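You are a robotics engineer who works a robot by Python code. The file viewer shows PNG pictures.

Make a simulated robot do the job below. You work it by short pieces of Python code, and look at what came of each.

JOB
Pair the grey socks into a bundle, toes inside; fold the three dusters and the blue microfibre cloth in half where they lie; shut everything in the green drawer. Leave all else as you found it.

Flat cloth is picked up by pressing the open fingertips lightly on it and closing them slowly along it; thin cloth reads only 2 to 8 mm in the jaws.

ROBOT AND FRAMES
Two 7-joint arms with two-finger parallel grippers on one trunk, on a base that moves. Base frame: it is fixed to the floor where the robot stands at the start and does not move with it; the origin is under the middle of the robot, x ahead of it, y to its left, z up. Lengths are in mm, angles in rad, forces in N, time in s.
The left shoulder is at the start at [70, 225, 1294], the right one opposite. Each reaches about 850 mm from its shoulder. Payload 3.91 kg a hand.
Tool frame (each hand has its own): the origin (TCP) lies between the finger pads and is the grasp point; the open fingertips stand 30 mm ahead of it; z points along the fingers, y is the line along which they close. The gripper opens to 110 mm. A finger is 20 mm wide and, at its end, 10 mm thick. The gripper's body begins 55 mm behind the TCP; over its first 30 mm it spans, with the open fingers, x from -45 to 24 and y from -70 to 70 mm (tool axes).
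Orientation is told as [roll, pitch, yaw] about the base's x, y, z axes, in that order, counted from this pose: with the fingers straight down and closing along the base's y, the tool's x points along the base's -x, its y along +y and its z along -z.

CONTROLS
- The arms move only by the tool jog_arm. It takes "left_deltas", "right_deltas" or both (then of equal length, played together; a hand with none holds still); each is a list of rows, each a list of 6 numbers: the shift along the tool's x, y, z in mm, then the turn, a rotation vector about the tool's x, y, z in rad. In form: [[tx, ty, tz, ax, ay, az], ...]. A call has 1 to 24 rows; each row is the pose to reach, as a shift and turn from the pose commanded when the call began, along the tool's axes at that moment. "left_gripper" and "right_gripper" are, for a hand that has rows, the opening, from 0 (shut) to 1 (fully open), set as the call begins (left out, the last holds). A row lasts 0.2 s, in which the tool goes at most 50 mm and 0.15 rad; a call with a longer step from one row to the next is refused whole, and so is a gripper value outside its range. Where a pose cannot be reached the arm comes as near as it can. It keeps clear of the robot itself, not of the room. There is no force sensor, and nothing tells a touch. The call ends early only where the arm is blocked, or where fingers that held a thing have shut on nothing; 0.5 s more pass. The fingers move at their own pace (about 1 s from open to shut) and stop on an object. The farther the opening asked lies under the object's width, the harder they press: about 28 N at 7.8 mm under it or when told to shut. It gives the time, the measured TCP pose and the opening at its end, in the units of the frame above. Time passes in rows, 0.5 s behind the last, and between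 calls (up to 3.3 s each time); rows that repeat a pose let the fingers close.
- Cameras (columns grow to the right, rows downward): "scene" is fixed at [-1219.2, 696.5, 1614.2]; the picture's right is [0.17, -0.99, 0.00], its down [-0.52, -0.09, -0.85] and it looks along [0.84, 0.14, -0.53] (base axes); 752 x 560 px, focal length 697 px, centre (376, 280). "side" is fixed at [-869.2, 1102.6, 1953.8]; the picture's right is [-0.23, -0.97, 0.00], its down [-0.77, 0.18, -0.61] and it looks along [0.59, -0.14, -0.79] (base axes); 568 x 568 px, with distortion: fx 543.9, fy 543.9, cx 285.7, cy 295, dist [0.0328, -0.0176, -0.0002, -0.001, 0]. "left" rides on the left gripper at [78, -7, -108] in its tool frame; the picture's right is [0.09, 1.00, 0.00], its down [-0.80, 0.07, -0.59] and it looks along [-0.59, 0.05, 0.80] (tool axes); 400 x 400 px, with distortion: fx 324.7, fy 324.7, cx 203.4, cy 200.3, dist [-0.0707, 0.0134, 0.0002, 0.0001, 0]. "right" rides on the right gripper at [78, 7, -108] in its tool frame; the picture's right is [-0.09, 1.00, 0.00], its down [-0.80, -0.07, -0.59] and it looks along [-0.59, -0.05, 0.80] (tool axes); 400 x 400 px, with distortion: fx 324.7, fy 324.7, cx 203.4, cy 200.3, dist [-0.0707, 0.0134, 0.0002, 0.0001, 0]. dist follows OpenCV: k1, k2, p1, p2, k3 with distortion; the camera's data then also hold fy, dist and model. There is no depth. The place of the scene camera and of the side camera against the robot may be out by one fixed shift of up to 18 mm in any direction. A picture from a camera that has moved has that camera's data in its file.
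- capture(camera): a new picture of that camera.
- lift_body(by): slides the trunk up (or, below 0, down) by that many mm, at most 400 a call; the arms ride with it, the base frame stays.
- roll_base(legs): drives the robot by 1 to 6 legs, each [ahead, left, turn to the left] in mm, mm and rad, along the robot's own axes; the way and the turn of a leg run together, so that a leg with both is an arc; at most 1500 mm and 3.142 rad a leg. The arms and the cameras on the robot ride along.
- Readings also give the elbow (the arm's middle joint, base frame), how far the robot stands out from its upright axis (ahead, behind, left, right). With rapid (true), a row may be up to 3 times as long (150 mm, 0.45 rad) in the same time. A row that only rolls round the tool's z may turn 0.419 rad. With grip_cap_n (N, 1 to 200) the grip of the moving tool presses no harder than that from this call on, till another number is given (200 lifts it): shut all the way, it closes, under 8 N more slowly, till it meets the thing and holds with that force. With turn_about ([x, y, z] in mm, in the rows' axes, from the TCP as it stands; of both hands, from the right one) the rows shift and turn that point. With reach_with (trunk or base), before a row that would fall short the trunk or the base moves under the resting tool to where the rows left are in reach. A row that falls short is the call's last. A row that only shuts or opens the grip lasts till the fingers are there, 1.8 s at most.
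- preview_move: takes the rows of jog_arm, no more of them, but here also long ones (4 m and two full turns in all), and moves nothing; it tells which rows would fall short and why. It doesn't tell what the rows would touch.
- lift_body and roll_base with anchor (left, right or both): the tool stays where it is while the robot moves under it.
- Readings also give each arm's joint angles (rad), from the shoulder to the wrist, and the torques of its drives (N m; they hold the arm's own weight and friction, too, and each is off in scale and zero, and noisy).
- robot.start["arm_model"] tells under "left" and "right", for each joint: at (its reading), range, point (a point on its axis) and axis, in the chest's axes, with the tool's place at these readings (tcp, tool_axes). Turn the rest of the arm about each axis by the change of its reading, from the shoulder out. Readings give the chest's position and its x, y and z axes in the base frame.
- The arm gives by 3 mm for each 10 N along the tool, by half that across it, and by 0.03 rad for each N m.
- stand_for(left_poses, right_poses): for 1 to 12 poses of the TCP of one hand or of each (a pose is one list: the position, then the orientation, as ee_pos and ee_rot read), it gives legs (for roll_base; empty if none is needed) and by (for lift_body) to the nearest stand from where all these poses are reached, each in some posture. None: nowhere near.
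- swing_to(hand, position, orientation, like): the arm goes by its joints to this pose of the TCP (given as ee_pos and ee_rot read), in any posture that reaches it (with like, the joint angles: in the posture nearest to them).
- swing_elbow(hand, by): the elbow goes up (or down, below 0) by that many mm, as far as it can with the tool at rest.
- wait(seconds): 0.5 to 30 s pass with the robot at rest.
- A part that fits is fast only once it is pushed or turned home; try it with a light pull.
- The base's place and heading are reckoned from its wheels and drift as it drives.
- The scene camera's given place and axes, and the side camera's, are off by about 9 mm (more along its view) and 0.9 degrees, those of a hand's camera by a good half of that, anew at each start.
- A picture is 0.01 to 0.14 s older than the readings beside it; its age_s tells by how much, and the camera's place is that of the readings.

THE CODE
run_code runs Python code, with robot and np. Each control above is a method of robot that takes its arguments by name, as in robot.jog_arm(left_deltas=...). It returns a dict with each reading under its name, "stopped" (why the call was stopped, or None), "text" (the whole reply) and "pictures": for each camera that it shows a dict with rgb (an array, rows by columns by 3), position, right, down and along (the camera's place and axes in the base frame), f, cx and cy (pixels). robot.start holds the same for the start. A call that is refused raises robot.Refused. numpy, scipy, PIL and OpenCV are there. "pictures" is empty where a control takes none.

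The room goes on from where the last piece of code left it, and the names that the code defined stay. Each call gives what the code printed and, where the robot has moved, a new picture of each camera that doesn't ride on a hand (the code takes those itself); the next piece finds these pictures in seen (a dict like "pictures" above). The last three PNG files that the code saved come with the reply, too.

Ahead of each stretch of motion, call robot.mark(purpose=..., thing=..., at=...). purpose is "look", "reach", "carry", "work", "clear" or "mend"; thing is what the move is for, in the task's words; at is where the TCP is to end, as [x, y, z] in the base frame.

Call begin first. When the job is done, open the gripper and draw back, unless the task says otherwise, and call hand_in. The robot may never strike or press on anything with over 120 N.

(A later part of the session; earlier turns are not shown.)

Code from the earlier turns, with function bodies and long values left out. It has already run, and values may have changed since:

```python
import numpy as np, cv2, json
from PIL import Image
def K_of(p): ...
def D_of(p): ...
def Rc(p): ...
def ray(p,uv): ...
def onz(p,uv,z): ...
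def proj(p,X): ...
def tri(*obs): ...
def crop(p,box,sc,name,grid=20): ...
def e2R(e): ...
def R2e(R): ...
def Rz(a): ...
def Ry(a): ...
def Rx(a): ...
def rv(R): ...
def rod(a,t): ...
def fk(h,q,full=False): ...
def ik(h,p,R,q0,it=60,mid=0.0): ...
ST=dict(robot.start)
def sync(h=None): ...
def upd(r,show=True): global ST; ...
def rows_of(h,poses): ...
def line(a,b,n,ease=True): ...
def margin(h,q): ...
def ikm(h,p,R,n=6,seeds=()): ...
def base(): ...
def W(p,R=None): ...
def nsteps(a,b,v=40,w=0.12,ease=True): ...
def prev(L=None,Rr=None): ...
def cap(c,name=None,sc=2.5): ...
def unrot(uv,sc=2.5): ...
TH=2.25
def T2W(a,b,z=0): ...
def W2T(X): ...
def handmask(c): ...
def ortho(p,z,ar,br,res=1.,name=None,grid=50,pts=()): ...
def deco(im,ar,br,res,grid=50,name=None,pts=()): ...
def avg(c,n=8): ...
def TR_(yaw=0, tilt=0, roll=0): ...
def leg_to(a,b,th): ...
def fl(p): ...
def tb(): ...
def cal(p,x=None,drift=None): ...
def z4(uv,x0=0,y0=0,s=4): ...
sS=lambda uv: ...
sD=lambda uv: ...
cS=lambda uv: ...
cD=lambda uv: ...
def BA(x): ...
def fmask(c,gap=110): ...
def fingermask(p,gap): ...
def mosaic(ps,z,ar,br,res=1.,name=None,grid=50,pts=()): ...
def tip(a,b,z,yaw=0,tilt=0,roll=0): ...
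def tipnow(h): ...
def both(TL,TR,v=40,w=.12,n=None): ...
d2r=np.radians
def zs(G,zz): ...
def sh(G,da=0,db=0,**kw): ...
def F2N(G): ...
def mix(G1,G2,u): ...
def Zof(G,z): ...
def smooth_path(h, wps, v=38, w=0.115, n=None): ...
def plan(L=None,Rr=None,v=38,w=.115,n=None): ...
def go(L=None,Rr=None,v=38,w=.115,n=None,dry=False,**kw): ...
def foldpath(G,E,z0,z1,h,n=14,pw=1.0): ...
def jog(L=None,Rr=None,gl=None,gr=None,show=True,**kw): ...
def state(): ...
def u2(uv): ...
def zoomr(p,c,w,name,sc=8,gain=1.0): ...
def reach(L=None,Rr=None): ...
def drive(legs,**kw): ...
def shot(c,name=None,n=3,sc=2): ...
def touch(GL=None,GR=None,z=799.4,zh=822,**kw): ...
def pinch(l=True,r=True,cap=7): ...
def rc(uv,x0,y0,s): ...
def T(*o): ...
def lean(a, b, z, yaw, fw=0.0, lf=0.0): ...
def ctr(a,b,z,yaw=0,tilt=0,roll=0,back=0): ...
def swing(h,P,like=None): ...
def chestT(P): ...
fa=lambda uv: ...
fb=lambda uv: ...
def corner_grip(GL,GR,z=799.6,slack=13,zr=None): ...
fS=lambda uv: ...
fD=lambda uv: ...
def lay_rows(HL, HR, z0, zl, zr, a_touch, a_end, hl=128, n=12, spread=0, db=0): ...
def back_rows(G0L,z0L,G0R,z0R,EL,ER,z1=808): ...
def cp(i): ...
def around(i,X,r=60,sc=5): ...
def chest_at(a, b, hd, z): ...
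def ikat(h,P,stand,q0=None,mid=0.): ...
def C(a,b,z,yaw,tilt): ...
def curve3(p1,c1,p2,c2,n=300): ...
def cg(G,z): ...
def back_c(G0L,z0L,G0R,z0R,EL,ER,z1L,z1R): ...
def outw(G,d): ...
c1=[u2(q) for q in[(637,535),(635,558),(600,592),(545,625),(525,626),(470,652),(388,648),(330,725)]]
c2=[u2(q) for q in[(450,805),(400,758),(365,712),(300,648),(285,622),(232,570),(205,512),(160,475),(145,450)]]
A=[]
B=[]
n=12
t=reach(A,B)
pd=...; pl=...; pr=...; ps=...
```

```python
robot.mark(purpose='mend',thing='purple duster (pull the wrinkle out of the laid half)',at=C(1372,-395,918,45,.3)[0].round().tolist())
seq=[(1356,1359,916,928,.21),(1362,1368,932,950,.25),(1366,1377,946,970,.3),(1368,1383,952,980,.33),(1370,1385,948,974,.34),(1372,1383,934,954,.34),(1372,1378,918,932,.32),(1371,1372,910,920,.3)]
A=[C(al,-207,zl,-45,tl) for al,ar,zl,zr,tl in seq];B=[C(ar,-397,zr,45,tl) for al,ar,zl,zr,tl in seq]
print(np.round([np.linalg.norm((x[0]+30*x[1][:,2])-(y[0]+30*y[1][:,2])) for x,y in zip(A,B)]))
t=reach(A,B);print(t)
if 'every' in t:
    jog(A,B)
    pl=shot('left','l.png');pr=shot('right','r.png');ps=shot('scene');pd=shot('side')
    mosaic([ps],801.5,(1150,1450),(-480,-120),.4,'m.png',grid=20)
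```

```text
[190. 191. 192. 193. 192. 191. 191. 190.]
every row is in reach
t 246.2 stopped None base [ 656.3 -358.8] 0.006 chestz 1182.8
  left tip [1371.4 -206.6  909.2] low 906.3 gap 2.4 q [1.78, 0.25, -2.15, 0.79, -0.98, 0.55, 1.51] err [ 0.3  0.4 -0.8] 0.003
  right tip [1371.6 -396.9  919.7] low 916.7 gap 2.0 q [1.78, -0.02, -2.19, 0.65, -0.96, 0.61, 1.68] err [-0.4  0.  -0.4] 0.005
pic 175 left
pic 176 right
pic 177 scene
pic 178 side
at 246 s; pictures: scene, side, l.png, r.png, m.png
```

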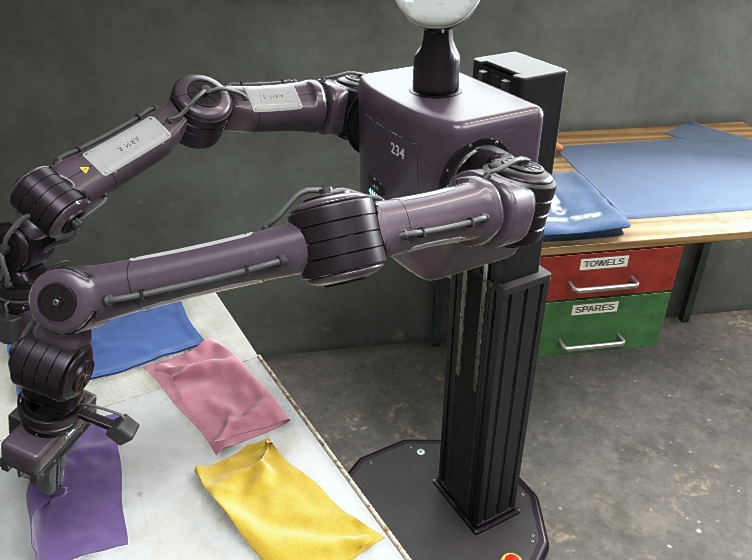

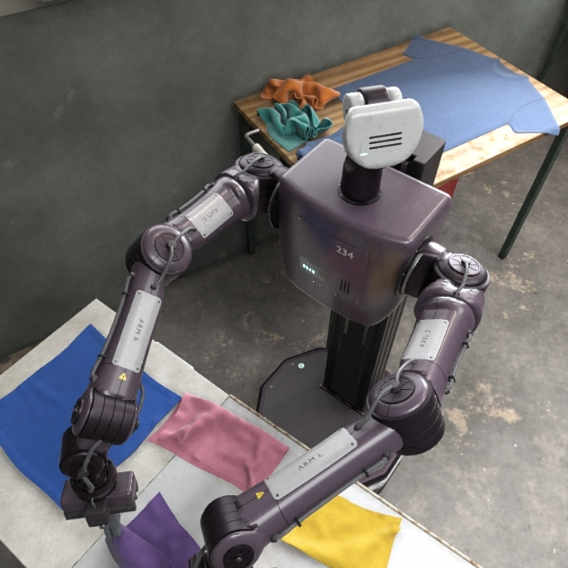

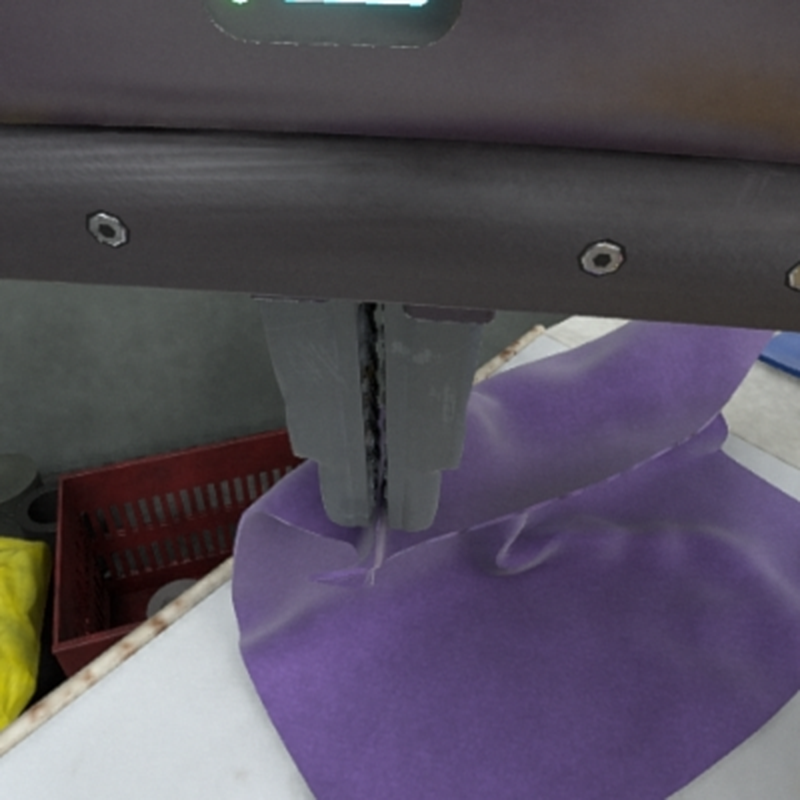

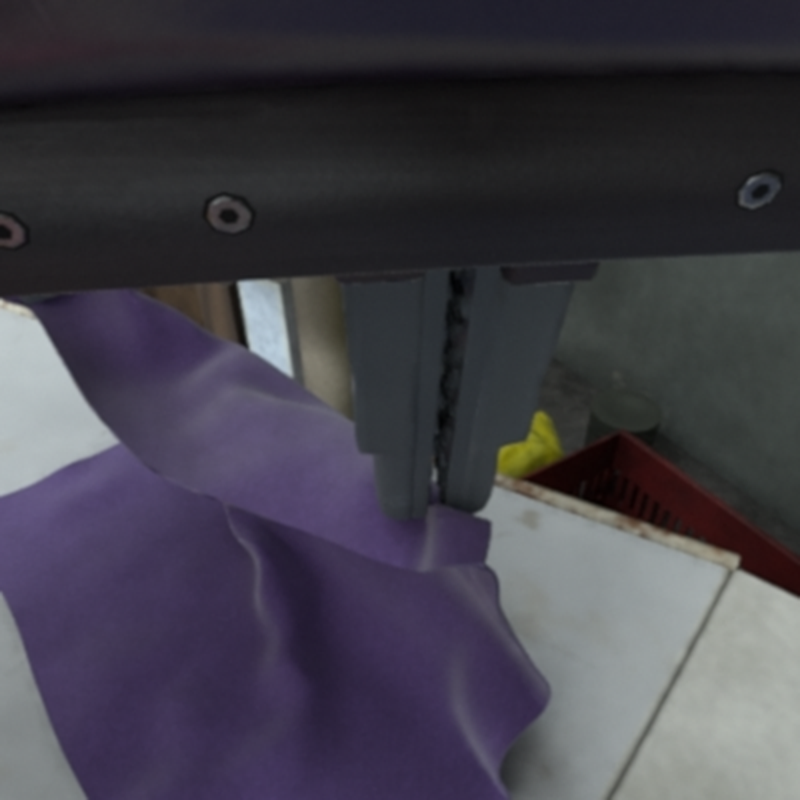

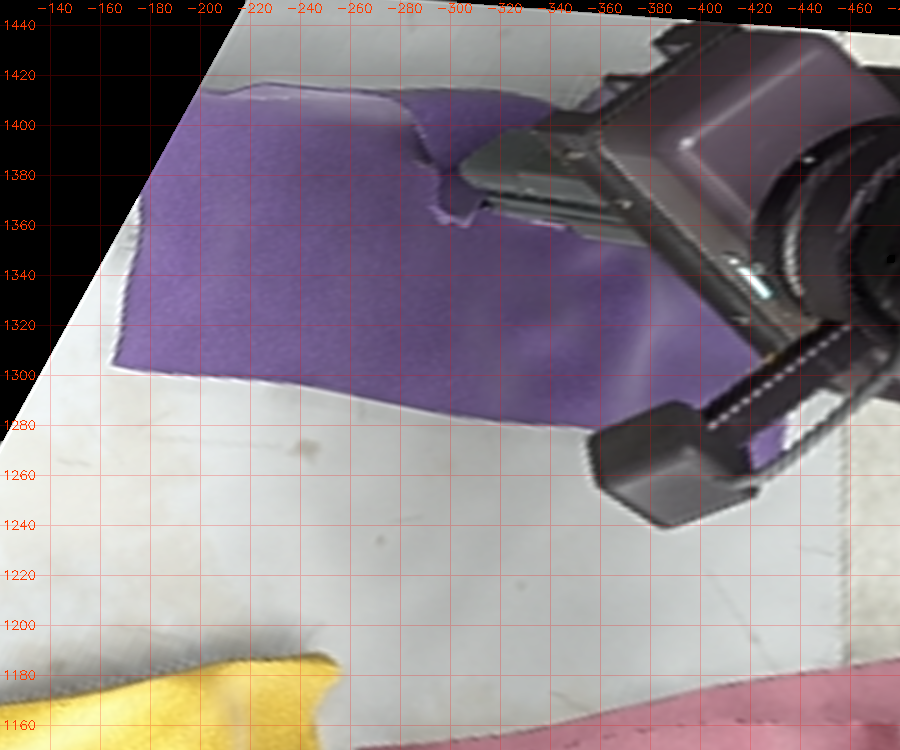

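```python
crop(pd,(90,480,210,568),8,'b.png')
mosaic([pr,pl,pd],801.5,(1220,1480),(-480,-120),.4,'m.png',grid=20)
print(T((pr,u2((550,690))),(pl,u2((727,435)))),T((pr,u2((502,770))),(pl,u2((722,450)))))
print(W2T(onz(pd,(159.5,492),801.5)))
```

```text
(array([1378., -428.,  825.]), [16.0, 16.0]) (array([1368., -428.,  808.]), [4.1, 4.1])
[1259.63797869 -428.63387685  801.5       ]
at 246 s; pictures: b.png, m.png
```

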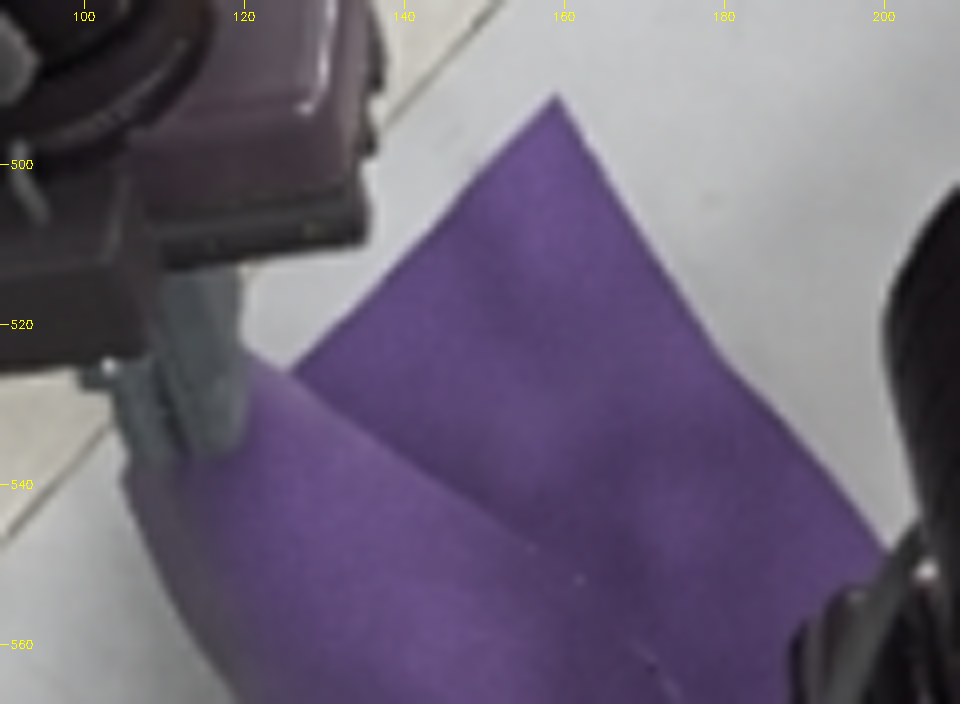

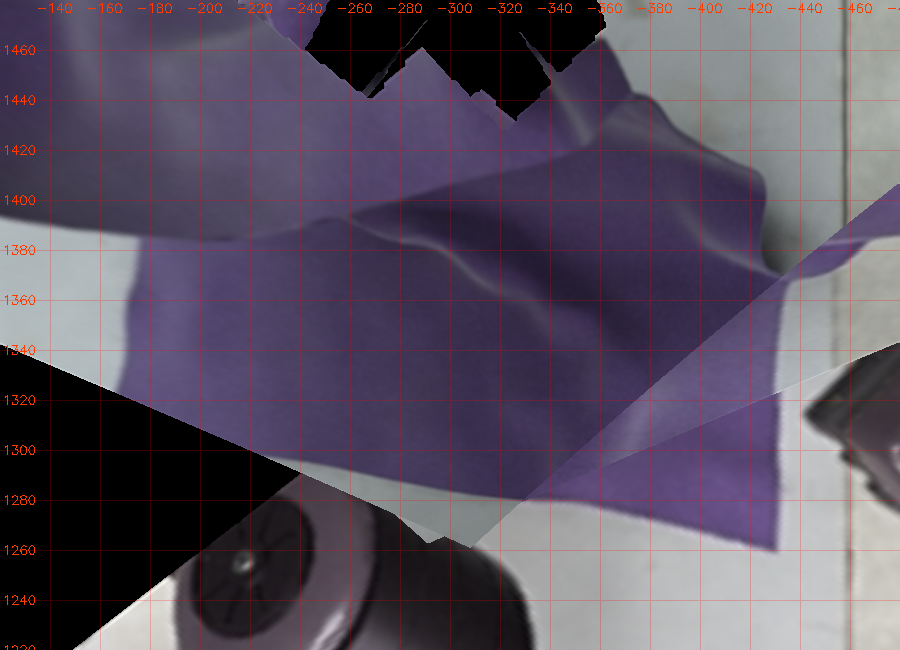

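```python
G0L=dict(a=1405,b=-206,yaw=d2r(-45),tilt=.34);G0R=dict(a=1385,b=-396,yaw=d2r(45),tilt=.33)
EL=dict(a=1336,b=-210,yaw=d2r(-52),tilt=.16);ER=dict(a=1294,b=-401,yaw=d2r(39),tilt=.16)
robot.mark(purpose='work',thing='purple duster (fold the upper half over)',at=cg(EL,810)[0].round().tolist())
A=[cg(sh(G0L,-22,0,tilt=.31),905),cg(sh(G0L,-6,0),896),cg(G0L,888)];B=[cg(sh(G0R,-8,0,tilt=.31),915),cg(sh(G0R,-2,0),905),cg(G0R,895)]
A2,B2=back_c(G0L,888,G0R,895,EL,ER,810,812);A+=A2;B+=B2
print(np.round([np.linalg.norm((x[0]+30*x[1][:,2])-(y[0]+30*y[1][:,2])) for x,y in zip(A,B)]))
t=reach(A,B);print(t)
if 'every' in t:
    jog(A,B)
    pl=shot('left','l.png');pr=shot('right','r.png');ps=shot('scene');pd=shot('side')
    mosaic([pl,pr,ps],802.5,(1220,1480),(-480,-120),.4,'m.png',grid=20)
```

```text
[190. 191. 191. 191. 192. 192. 193. 193. 194. 195. 195. 196. 196.]
every row is in reach
t 249.4 stopped None base [ 656.3 -358.8] 0.006 chestz 1182.8
  left tip [1336.8 -210.2  808.9] low 807.2 gap 2.4 q [1.62, 0.15, -2.23, 0.7, -0.96, 0.55, 1.4] err [ 0.9 -0.1 -1.1] 0.006
  right tip [1292.7 -400.6  811.6] low 810.0 gap 1.8 q [1.66, 0.08, -2.13, 0.96, -0.99, 0.33, 1.89] err [-1.3  0.3 -0.4] 0.006
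pic 179 left
pic 180 right
pic 181 scene
pic 182 side
at 249 s; pictures: scene, side, l.png, r.png, m.png
```

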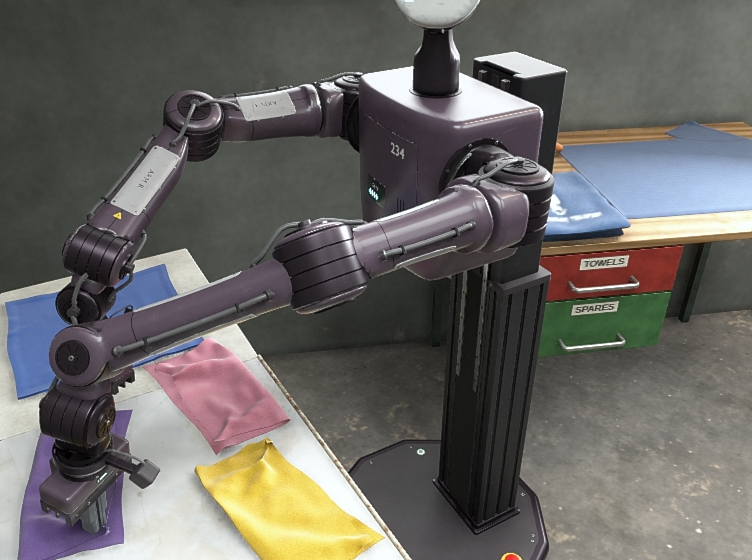

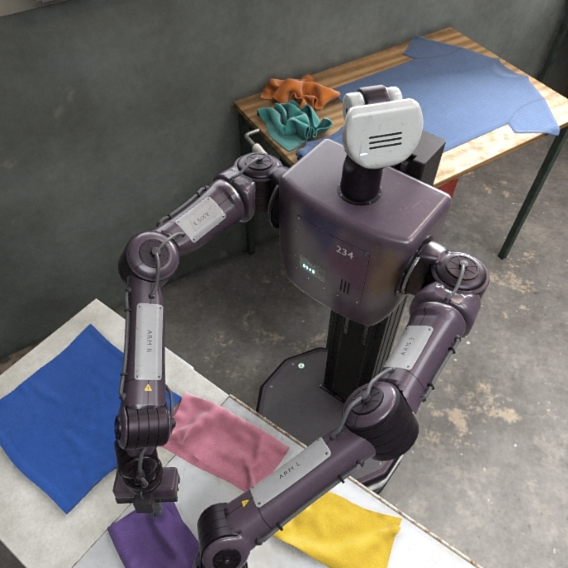

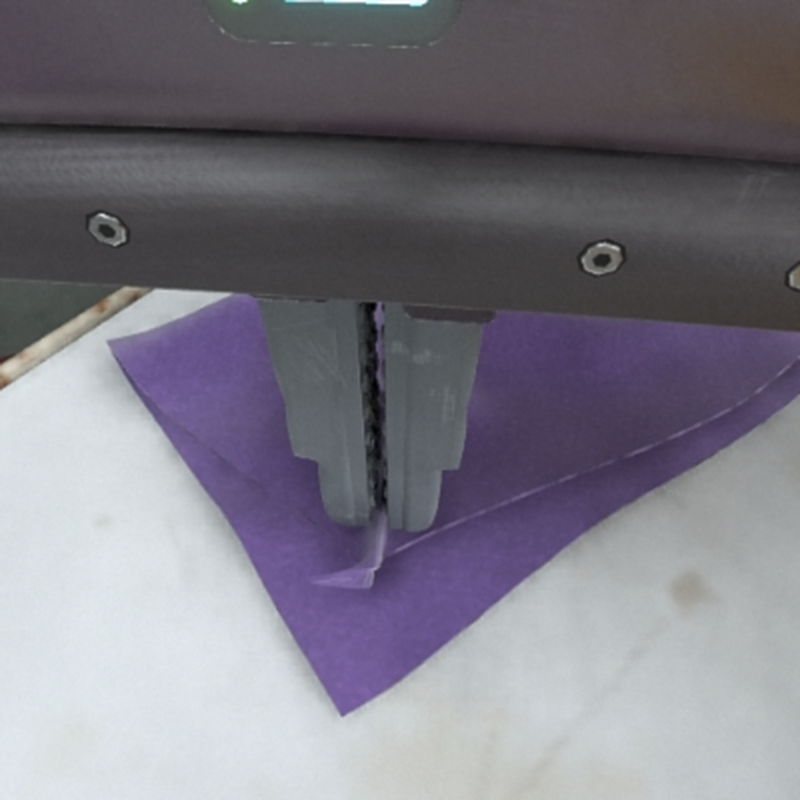

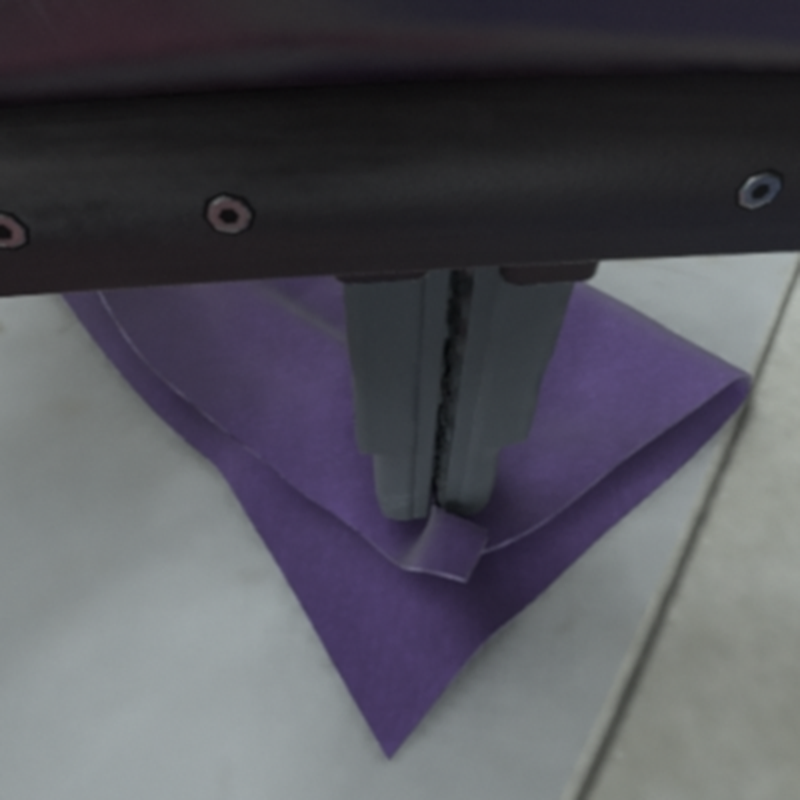

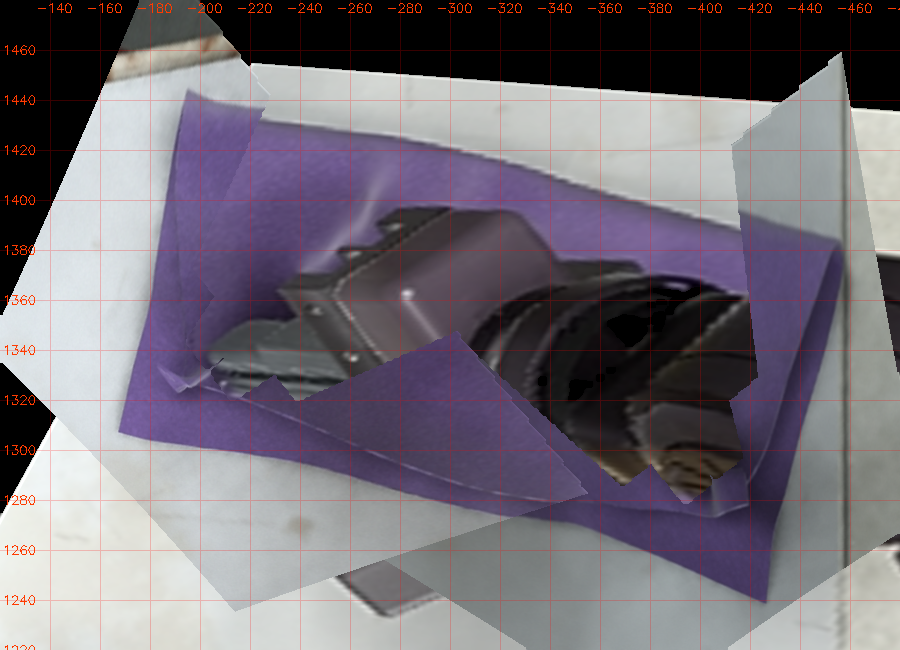

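```python
robot.mark(purpose='clear',thing='purple duster',at=cg(outw(EL,22),880)[0].round().tolist())
seq=[(1,-1),(4,-2),(11,-2),(18,1),(22,14),(24,40),(26,66)]
A=[cg(outw(EL,d),809.5+z) for d,z in seq];B=[cg(outw(ER,d*.9),810+z) for d,z in seq]
t=reach(A,B);print(t)
if 'every' in t:
    jog(A,B,gl=42/110,gr=42/110,grip_cap_n=200)
    pl=shot('left','l.png');pr=shot('right','r.png');ps=shot('scene');pd=shot('side')
    mosaic([pl,pr,ps],802.5,(1220,1480),(-480,-120),.4,'m.png',grid=20)
```

```text
every row is in reach
t 252.0 stopped None base [ 656.3 -358.8] 0.006 chestz 1183.5
  left tip [1320.1 -189.9  874.4] low 872.7 gap 42.4 q [1.78, 0.3, -2.15, 0.95, -1.07, 0.49, 1.4] err [ 0.1 -0.5 -1.1] 0.005
  right tip [1274.9 -415.   876. ] low 874.3 gap 41.8 q [1.81, 0.2, -2.07, 1.18, -1.07, 0.33, 1.94] err [-0.9  0.7 -0. ] 0.004
pic 183 left
pic 184 right
pic 185 scene
pic 186 side
at 252 s; pictures: scene, side, l.png, r.png, m.png
```

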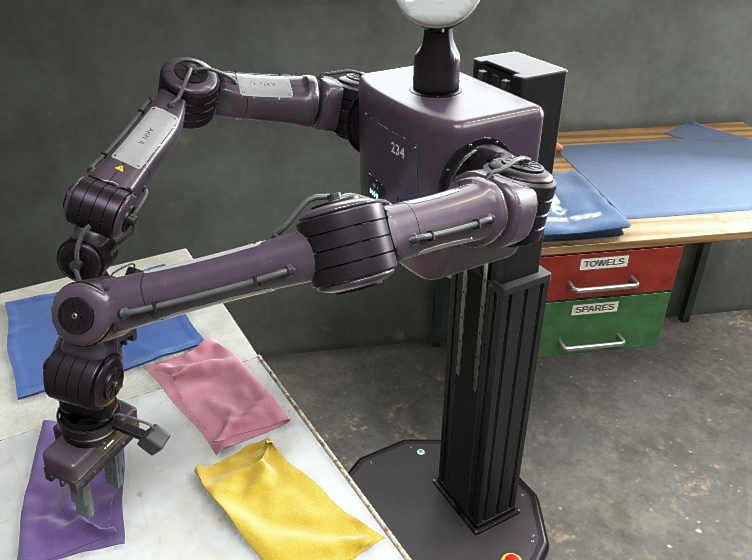

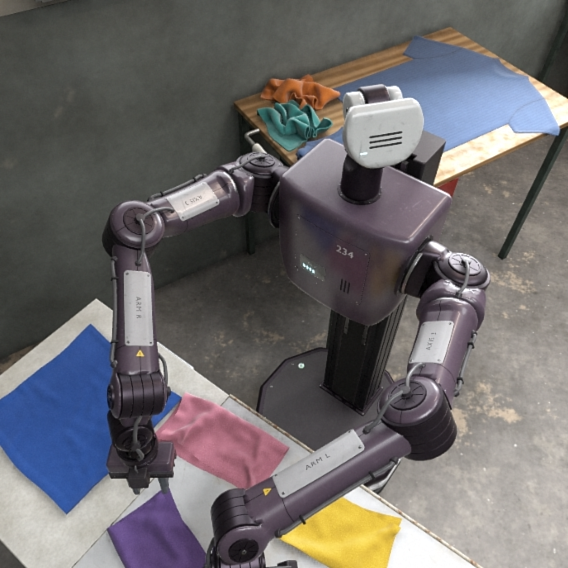

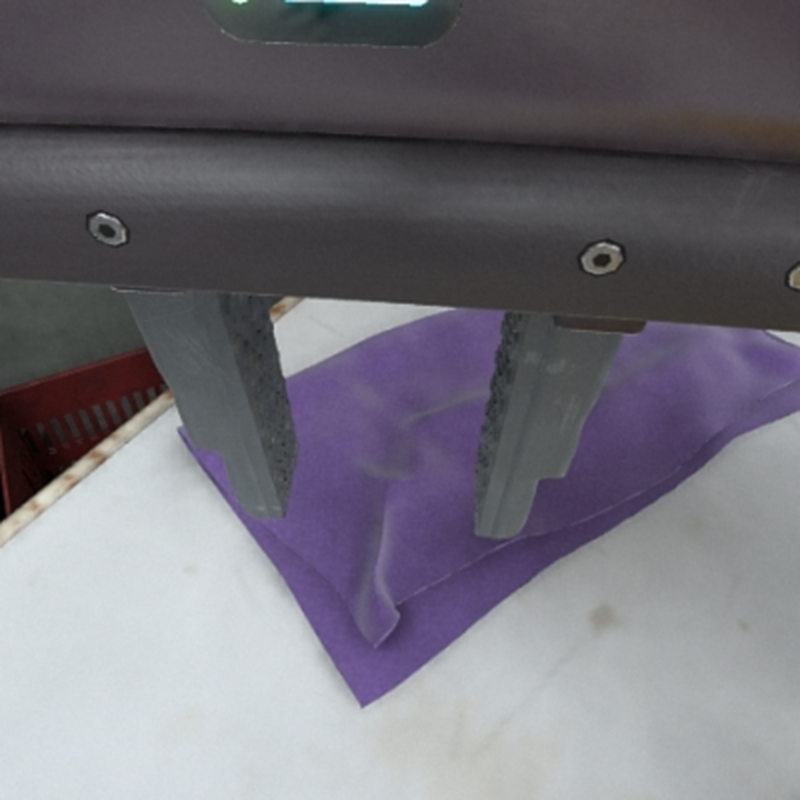

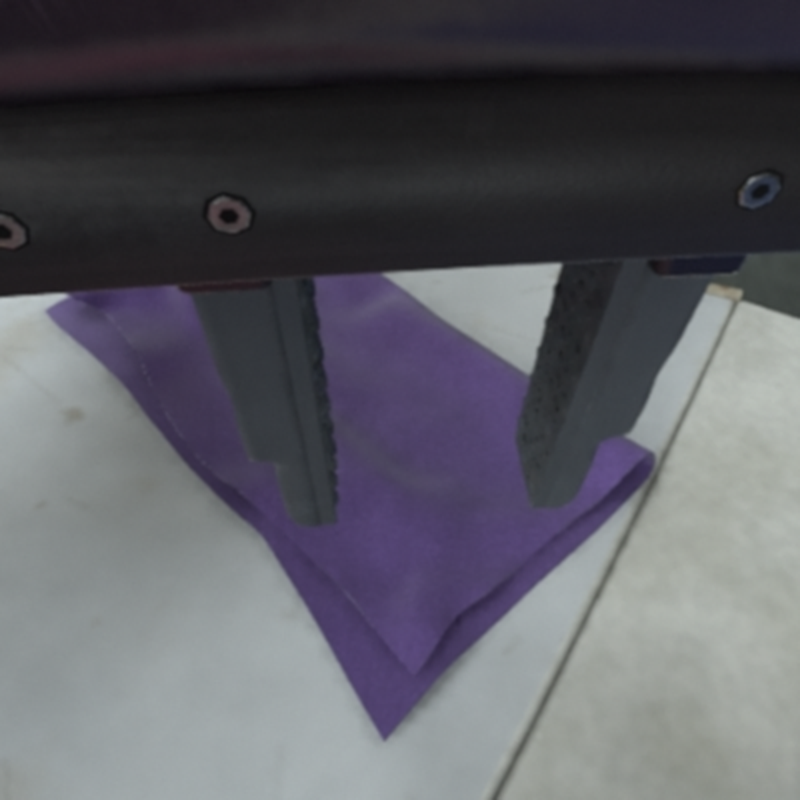

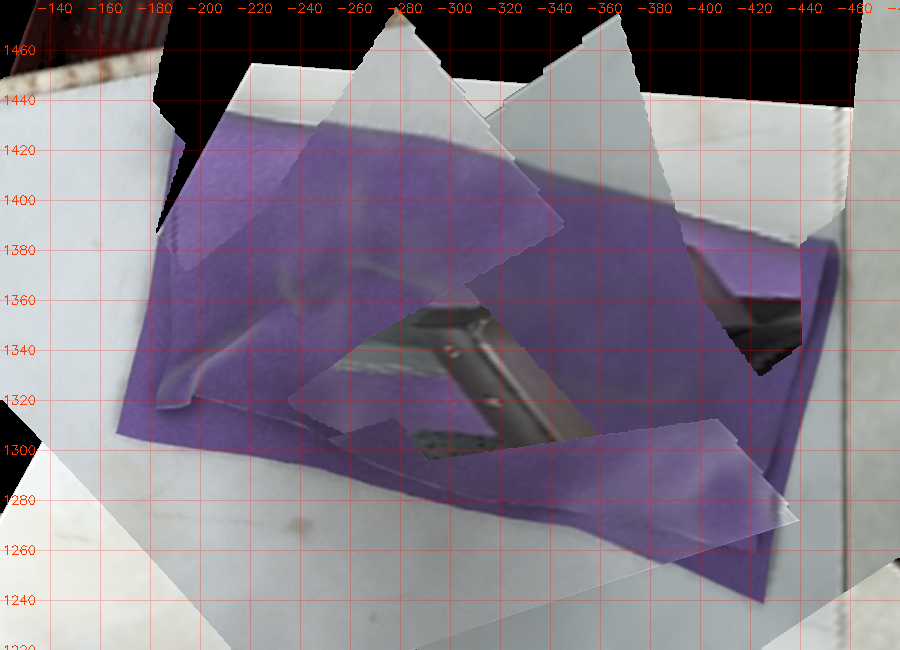

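```python
crop(cp(165),(330,400,600,560),4,'a.png');crop(cp(139),(240,300,430,510),5,'b.png');crop(cp(128),(270,290,460,520),5,'c.png')
print(robot.start['stands out'],ST['stands out'])
```

```text
[390.0, 260.0, 380.0, 290.0] [720.0, 260.0, 380.0, 350.0]
at 252 s; pictures: a.png, b.png, c.png
```

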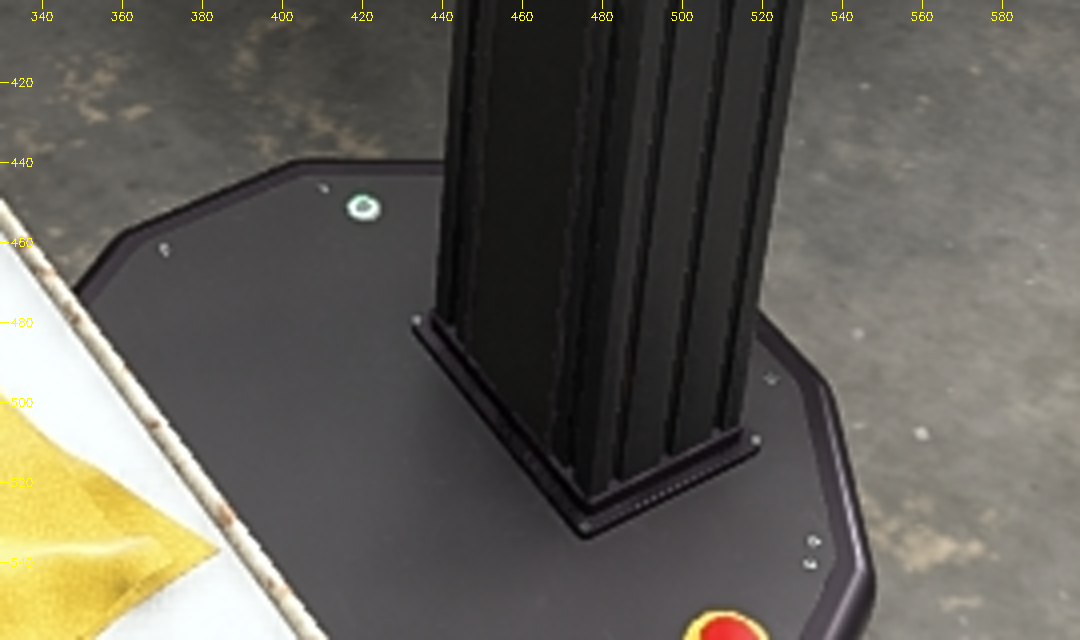

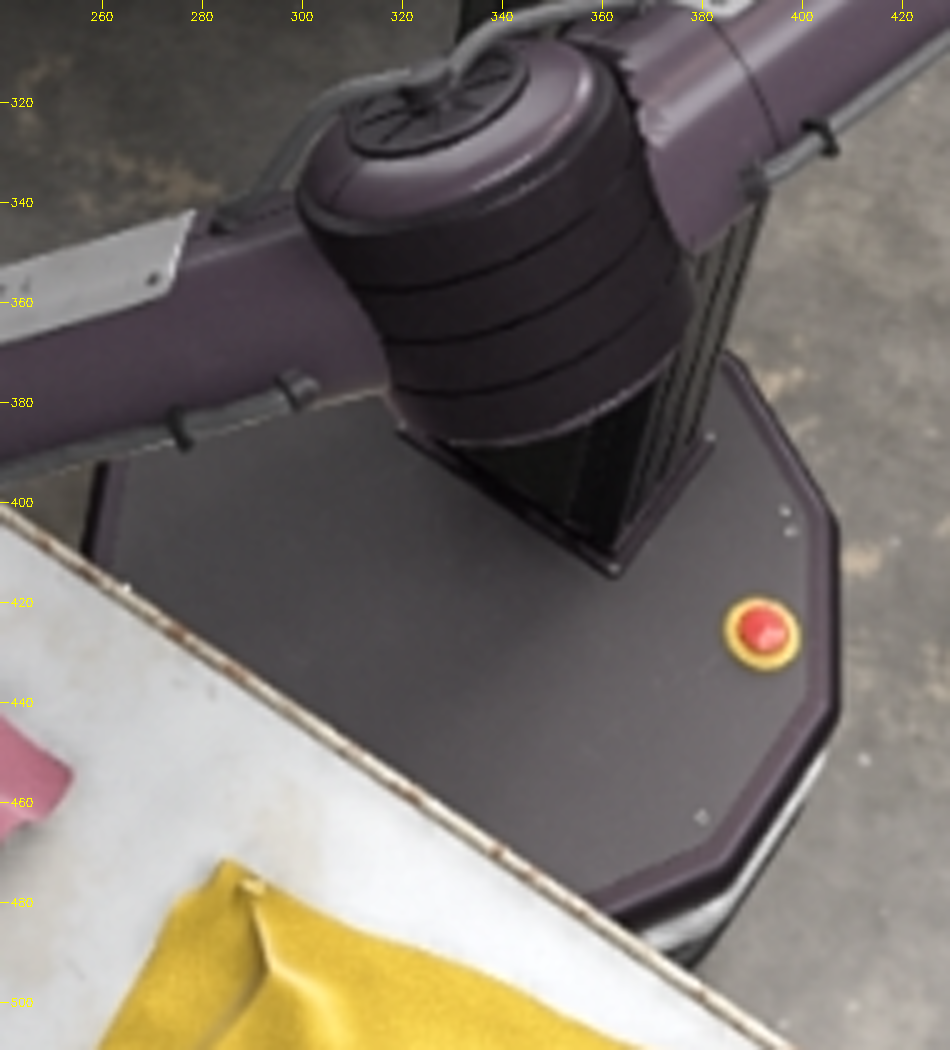

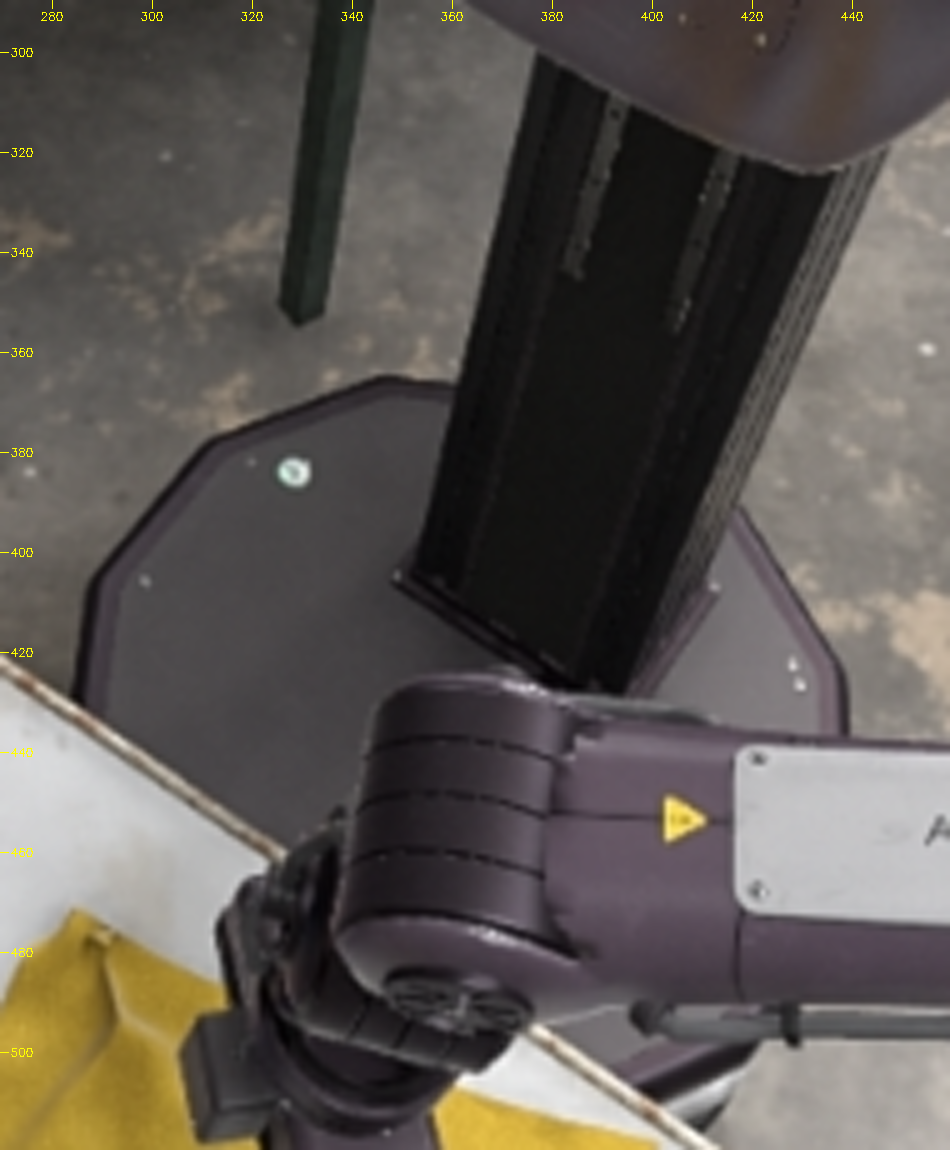

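```python
s_=cp(165);d_=cp(139);d0=cp(128)
B0=np.array([656.3,-358.8,0])
X,e=T((s_,z4((587,527),330,400,4)),(d_,z4((615,570),240,300,5)));print('col front-left',X-B0,e);zb=X[2]
X,e=T((s_,z4((756,440),330,400,4)),(d_,z4((711,437),240,300,5)));print('col rear-left',X-B0,e)
X,e=T((s_,z4((417,321),330,400,4)),(d_,z4((402,430),240,300,5)));print('col front-right',X-B0,e)
for q in[(120,233),(292,158),(830,385),(877,580)]: print('scene',(W2T(onz(s_,z4(q,330,400,4),zb-8))-B0).round(0))
for q in[(738,355),(840,523),(840,715),(740,885)]: print('side',(W2T(onz(d_,z4(q,240,300,5),zb-8))-B0).round(0))
for q in[(88,580),(208,440),(385,374)]: print('side0',(W2T(onz(d0,z4(q,270,290,5),zb-8))-[660.4,-241.6,0]).round(0))
for q in[(278,308),(300,326),(324,316)]: print('leg',(W2T(onz(d0,z4(q,270,290,5),0))).round(0))
pA=cp(145);pB=cp(146)
for q in[(785,500),(780,560),(718,635),(620,660)]: print('left cam',(W2T(onz(pA,u2(q),zb-8))-B0).round(0))
for q in[(65,580),(67,675),(125,750),(215,775)]: print('right cam',(W2T(onz(pB,u2(q),zb-8))-B0).round(0))
print('leg',W2T(onz(pB,u2((52,615)),0)).round(0), W2T(onz(cp(142),u2((50,618)),0)).round(0))
```

```text
col front-left [-53.3  79.8 265. ] [0.6, 0.6]
col rear-left [-177.3   78.8  265. ] [0.1, 0.1]
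col front-right [-49.3 -91.2 269. ] [0.8, 0.8]
scene [  71. -254.  257.]
scene [ -60. -257.  257.]
scene [-247.   63.  257.]
scene [-180.  183.  257.]
side [-248.   58.  257.]
side [-180.  180.  257.]
side [-61. 248. 257.]
side [ 73. 254. 257.]
side0 [  72. -255.  257.]
side0 [ -64. -254.  257.]
side0 [-185. -186.  257.]
leg [ 339. -597.    0.]
leg [ 342. -572.    0.]
leg [ 321. -562.    0.]
left cam [-143.  206.  257.]
left cam [-71. 248. 257.]
left cam [ 63. 252. 257.]
left cam [173. 193. 257.]
right cam [-174. -184.  257.]
right cam [ -56. -252.  257.]
right cam [  70. -255.  257.]
right cam [ 168. -204.  257.]
leg [ 323. -584.    0.] [ 332. -581.    0.]
at 252 s; pictures: none, as the robot has not moved
```

```python
for q in[(130,308),(250,252),(10,356)]: print('wall base',W2T(onz(d0,q,0)).round(0))
for q in[(275,355),(430,345),(700,318)]: print('wall base scene',W2T(onz(cp(169),q,0)).round(0))
mosaic([cp(178),cp(169)],803,(1000,1460),(-930,-500),.5,'m.png',grid=20)
mosaic([cp(169)],803,(1000,1460),(-930,-500),.5,'a.png',grid=20)
crop(cp(169),(0,250,220,410),5,'b.png')
```

```text
wall base [  686. -1400.     0.]
wall base [  108. -1200.     0.]
wall base [ 1152. -1601.     0.]
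wall base scene [  653. -1428.     0.]
wall base scene [  123. -1203.     0.]
wall base scene [-904. -833.    0.]
at 252 s; pictures: m.png, a.png, b.png
```

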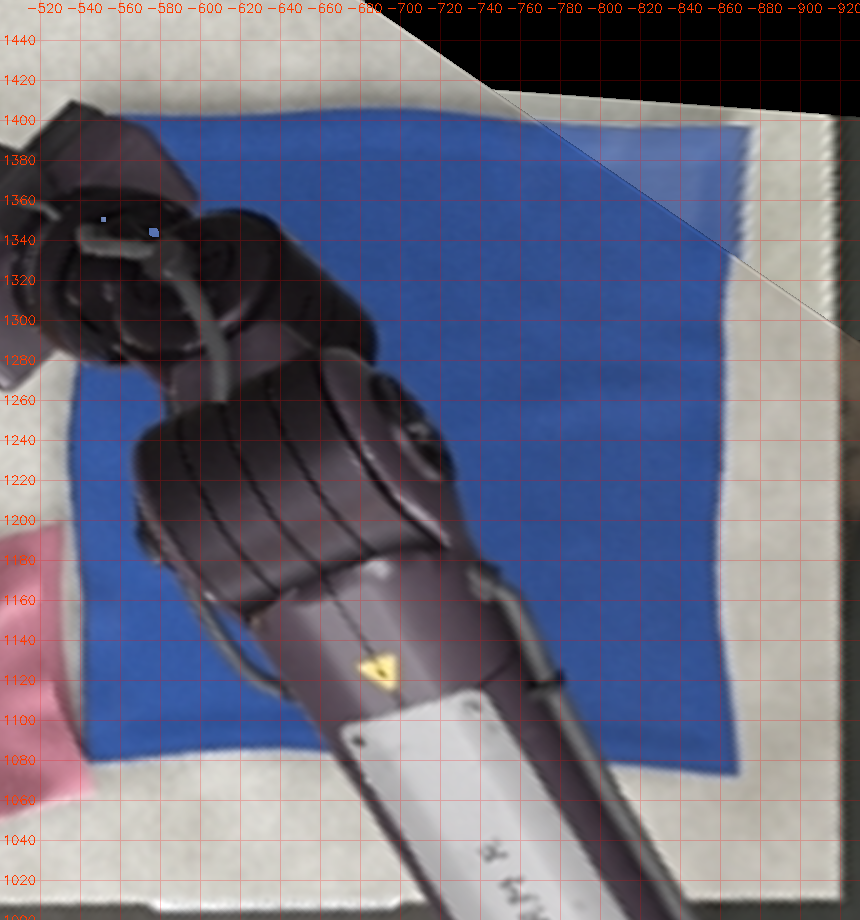

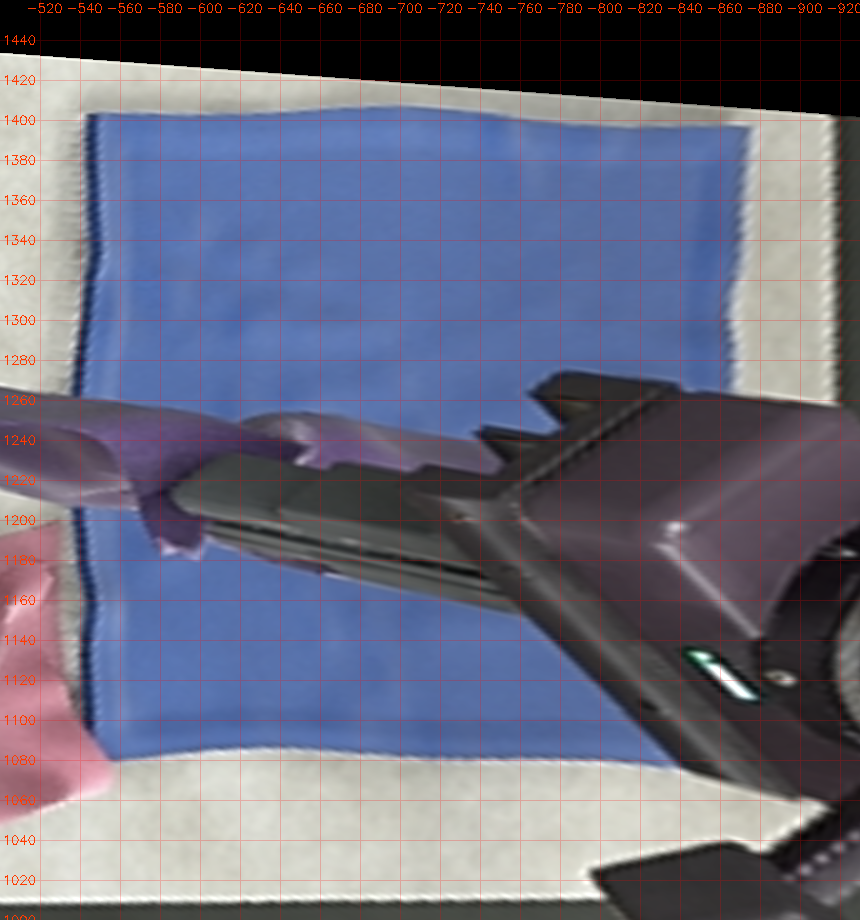

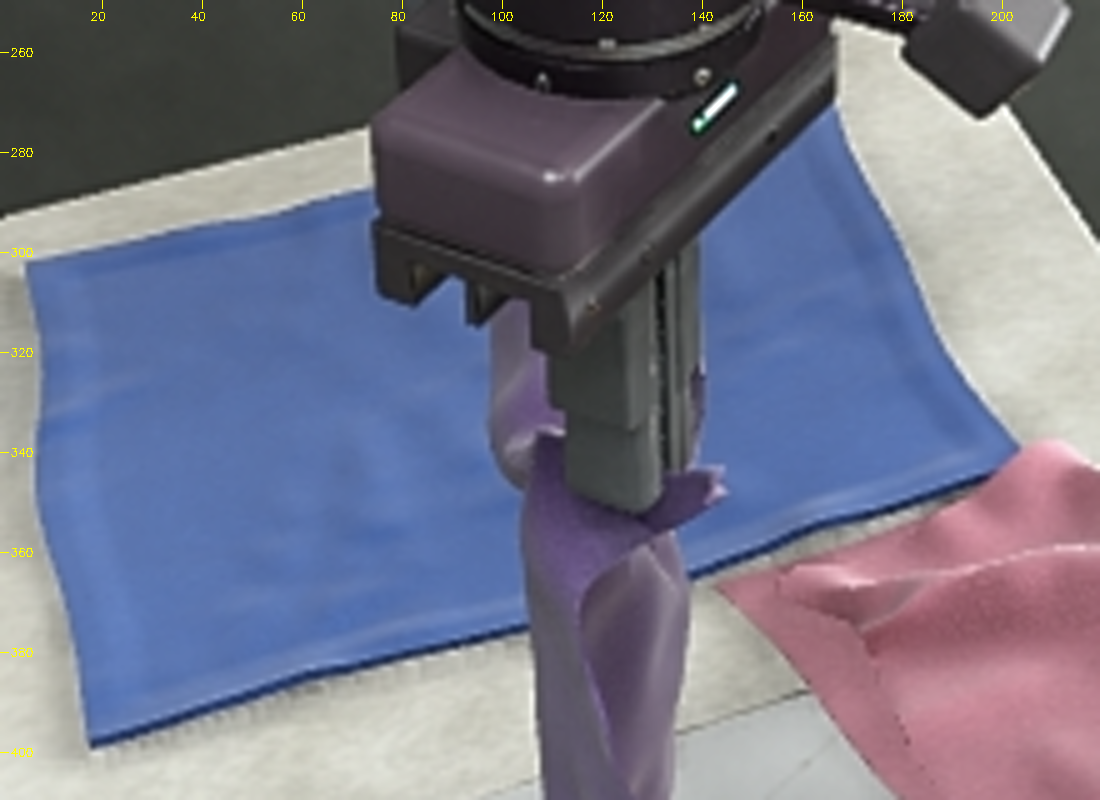

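```python
GL=dict(a=1079+23,b=-544-23,yaw=d2r(-45),tilt=.14);GR=dict(a=1073+23,b=-869+23,yaw=d2r(45),tilt=.14)
robot.mark(purpose='reach',thing='blue microfibre cloth (near corners)',at=Zof(GL,850)[0].round().tolist())
drive([leg_to(672,-540,TH-.18)])
ok=go([Zof(sh(GL,70,20),880),Zof(GL,850)],[Zof(sh(GR,50,35),880),Zof(GR,850)],gl=46/110,gr=46/110)
if ok:
    pl=shot('left','l.png');pr=shot('right','r.png')
    mosaic([pl,pr],803,(1020,1220),(-920,-480),.4,'m.png',grid=20)
```

```text
t 254.2 stopped None base [ 668.7 -544.5] -0.175 chestz 1183.5
  left tip [1356.  -494.3  874.6] low 872.9 gap 42.4 q [1.78, 0.31, -2.15, 0.95, -1.07, 0.49, 1.4] err [ 0. -0.  0.] 0.0
  right tip [1270.9 -708.7  876. ] low 874.4 gap 41.8 q [1.81, 0.2, -2.07, 1.18, -1.07, 0.33, 1.94] err [ 0. -0.  0.] 0.0
t 257.1 stopped None base [ 668.8 -544.5] -0.175 chestz 1183.1
  left tip [1109.9 -573.6  851.8] low 850.3 gap 45.6 q [1.76, 0.46, -1.91, 1.93, -1.18, -0.04, 2.42] err [0.8 0.4 0.4] 0.004
  right tip [1104.4 -838.7  850.7] low 849.3 gap 45.8 q [1.96, 0.86, -2.21, 1.9, -1.03, 0.12, 1.62] err [ 1.4  0.3 -0.7] 0.003
pic 187 left
pic 188 right
at 257 s; pictures: scene, side, l.png, r.png, m.png
```

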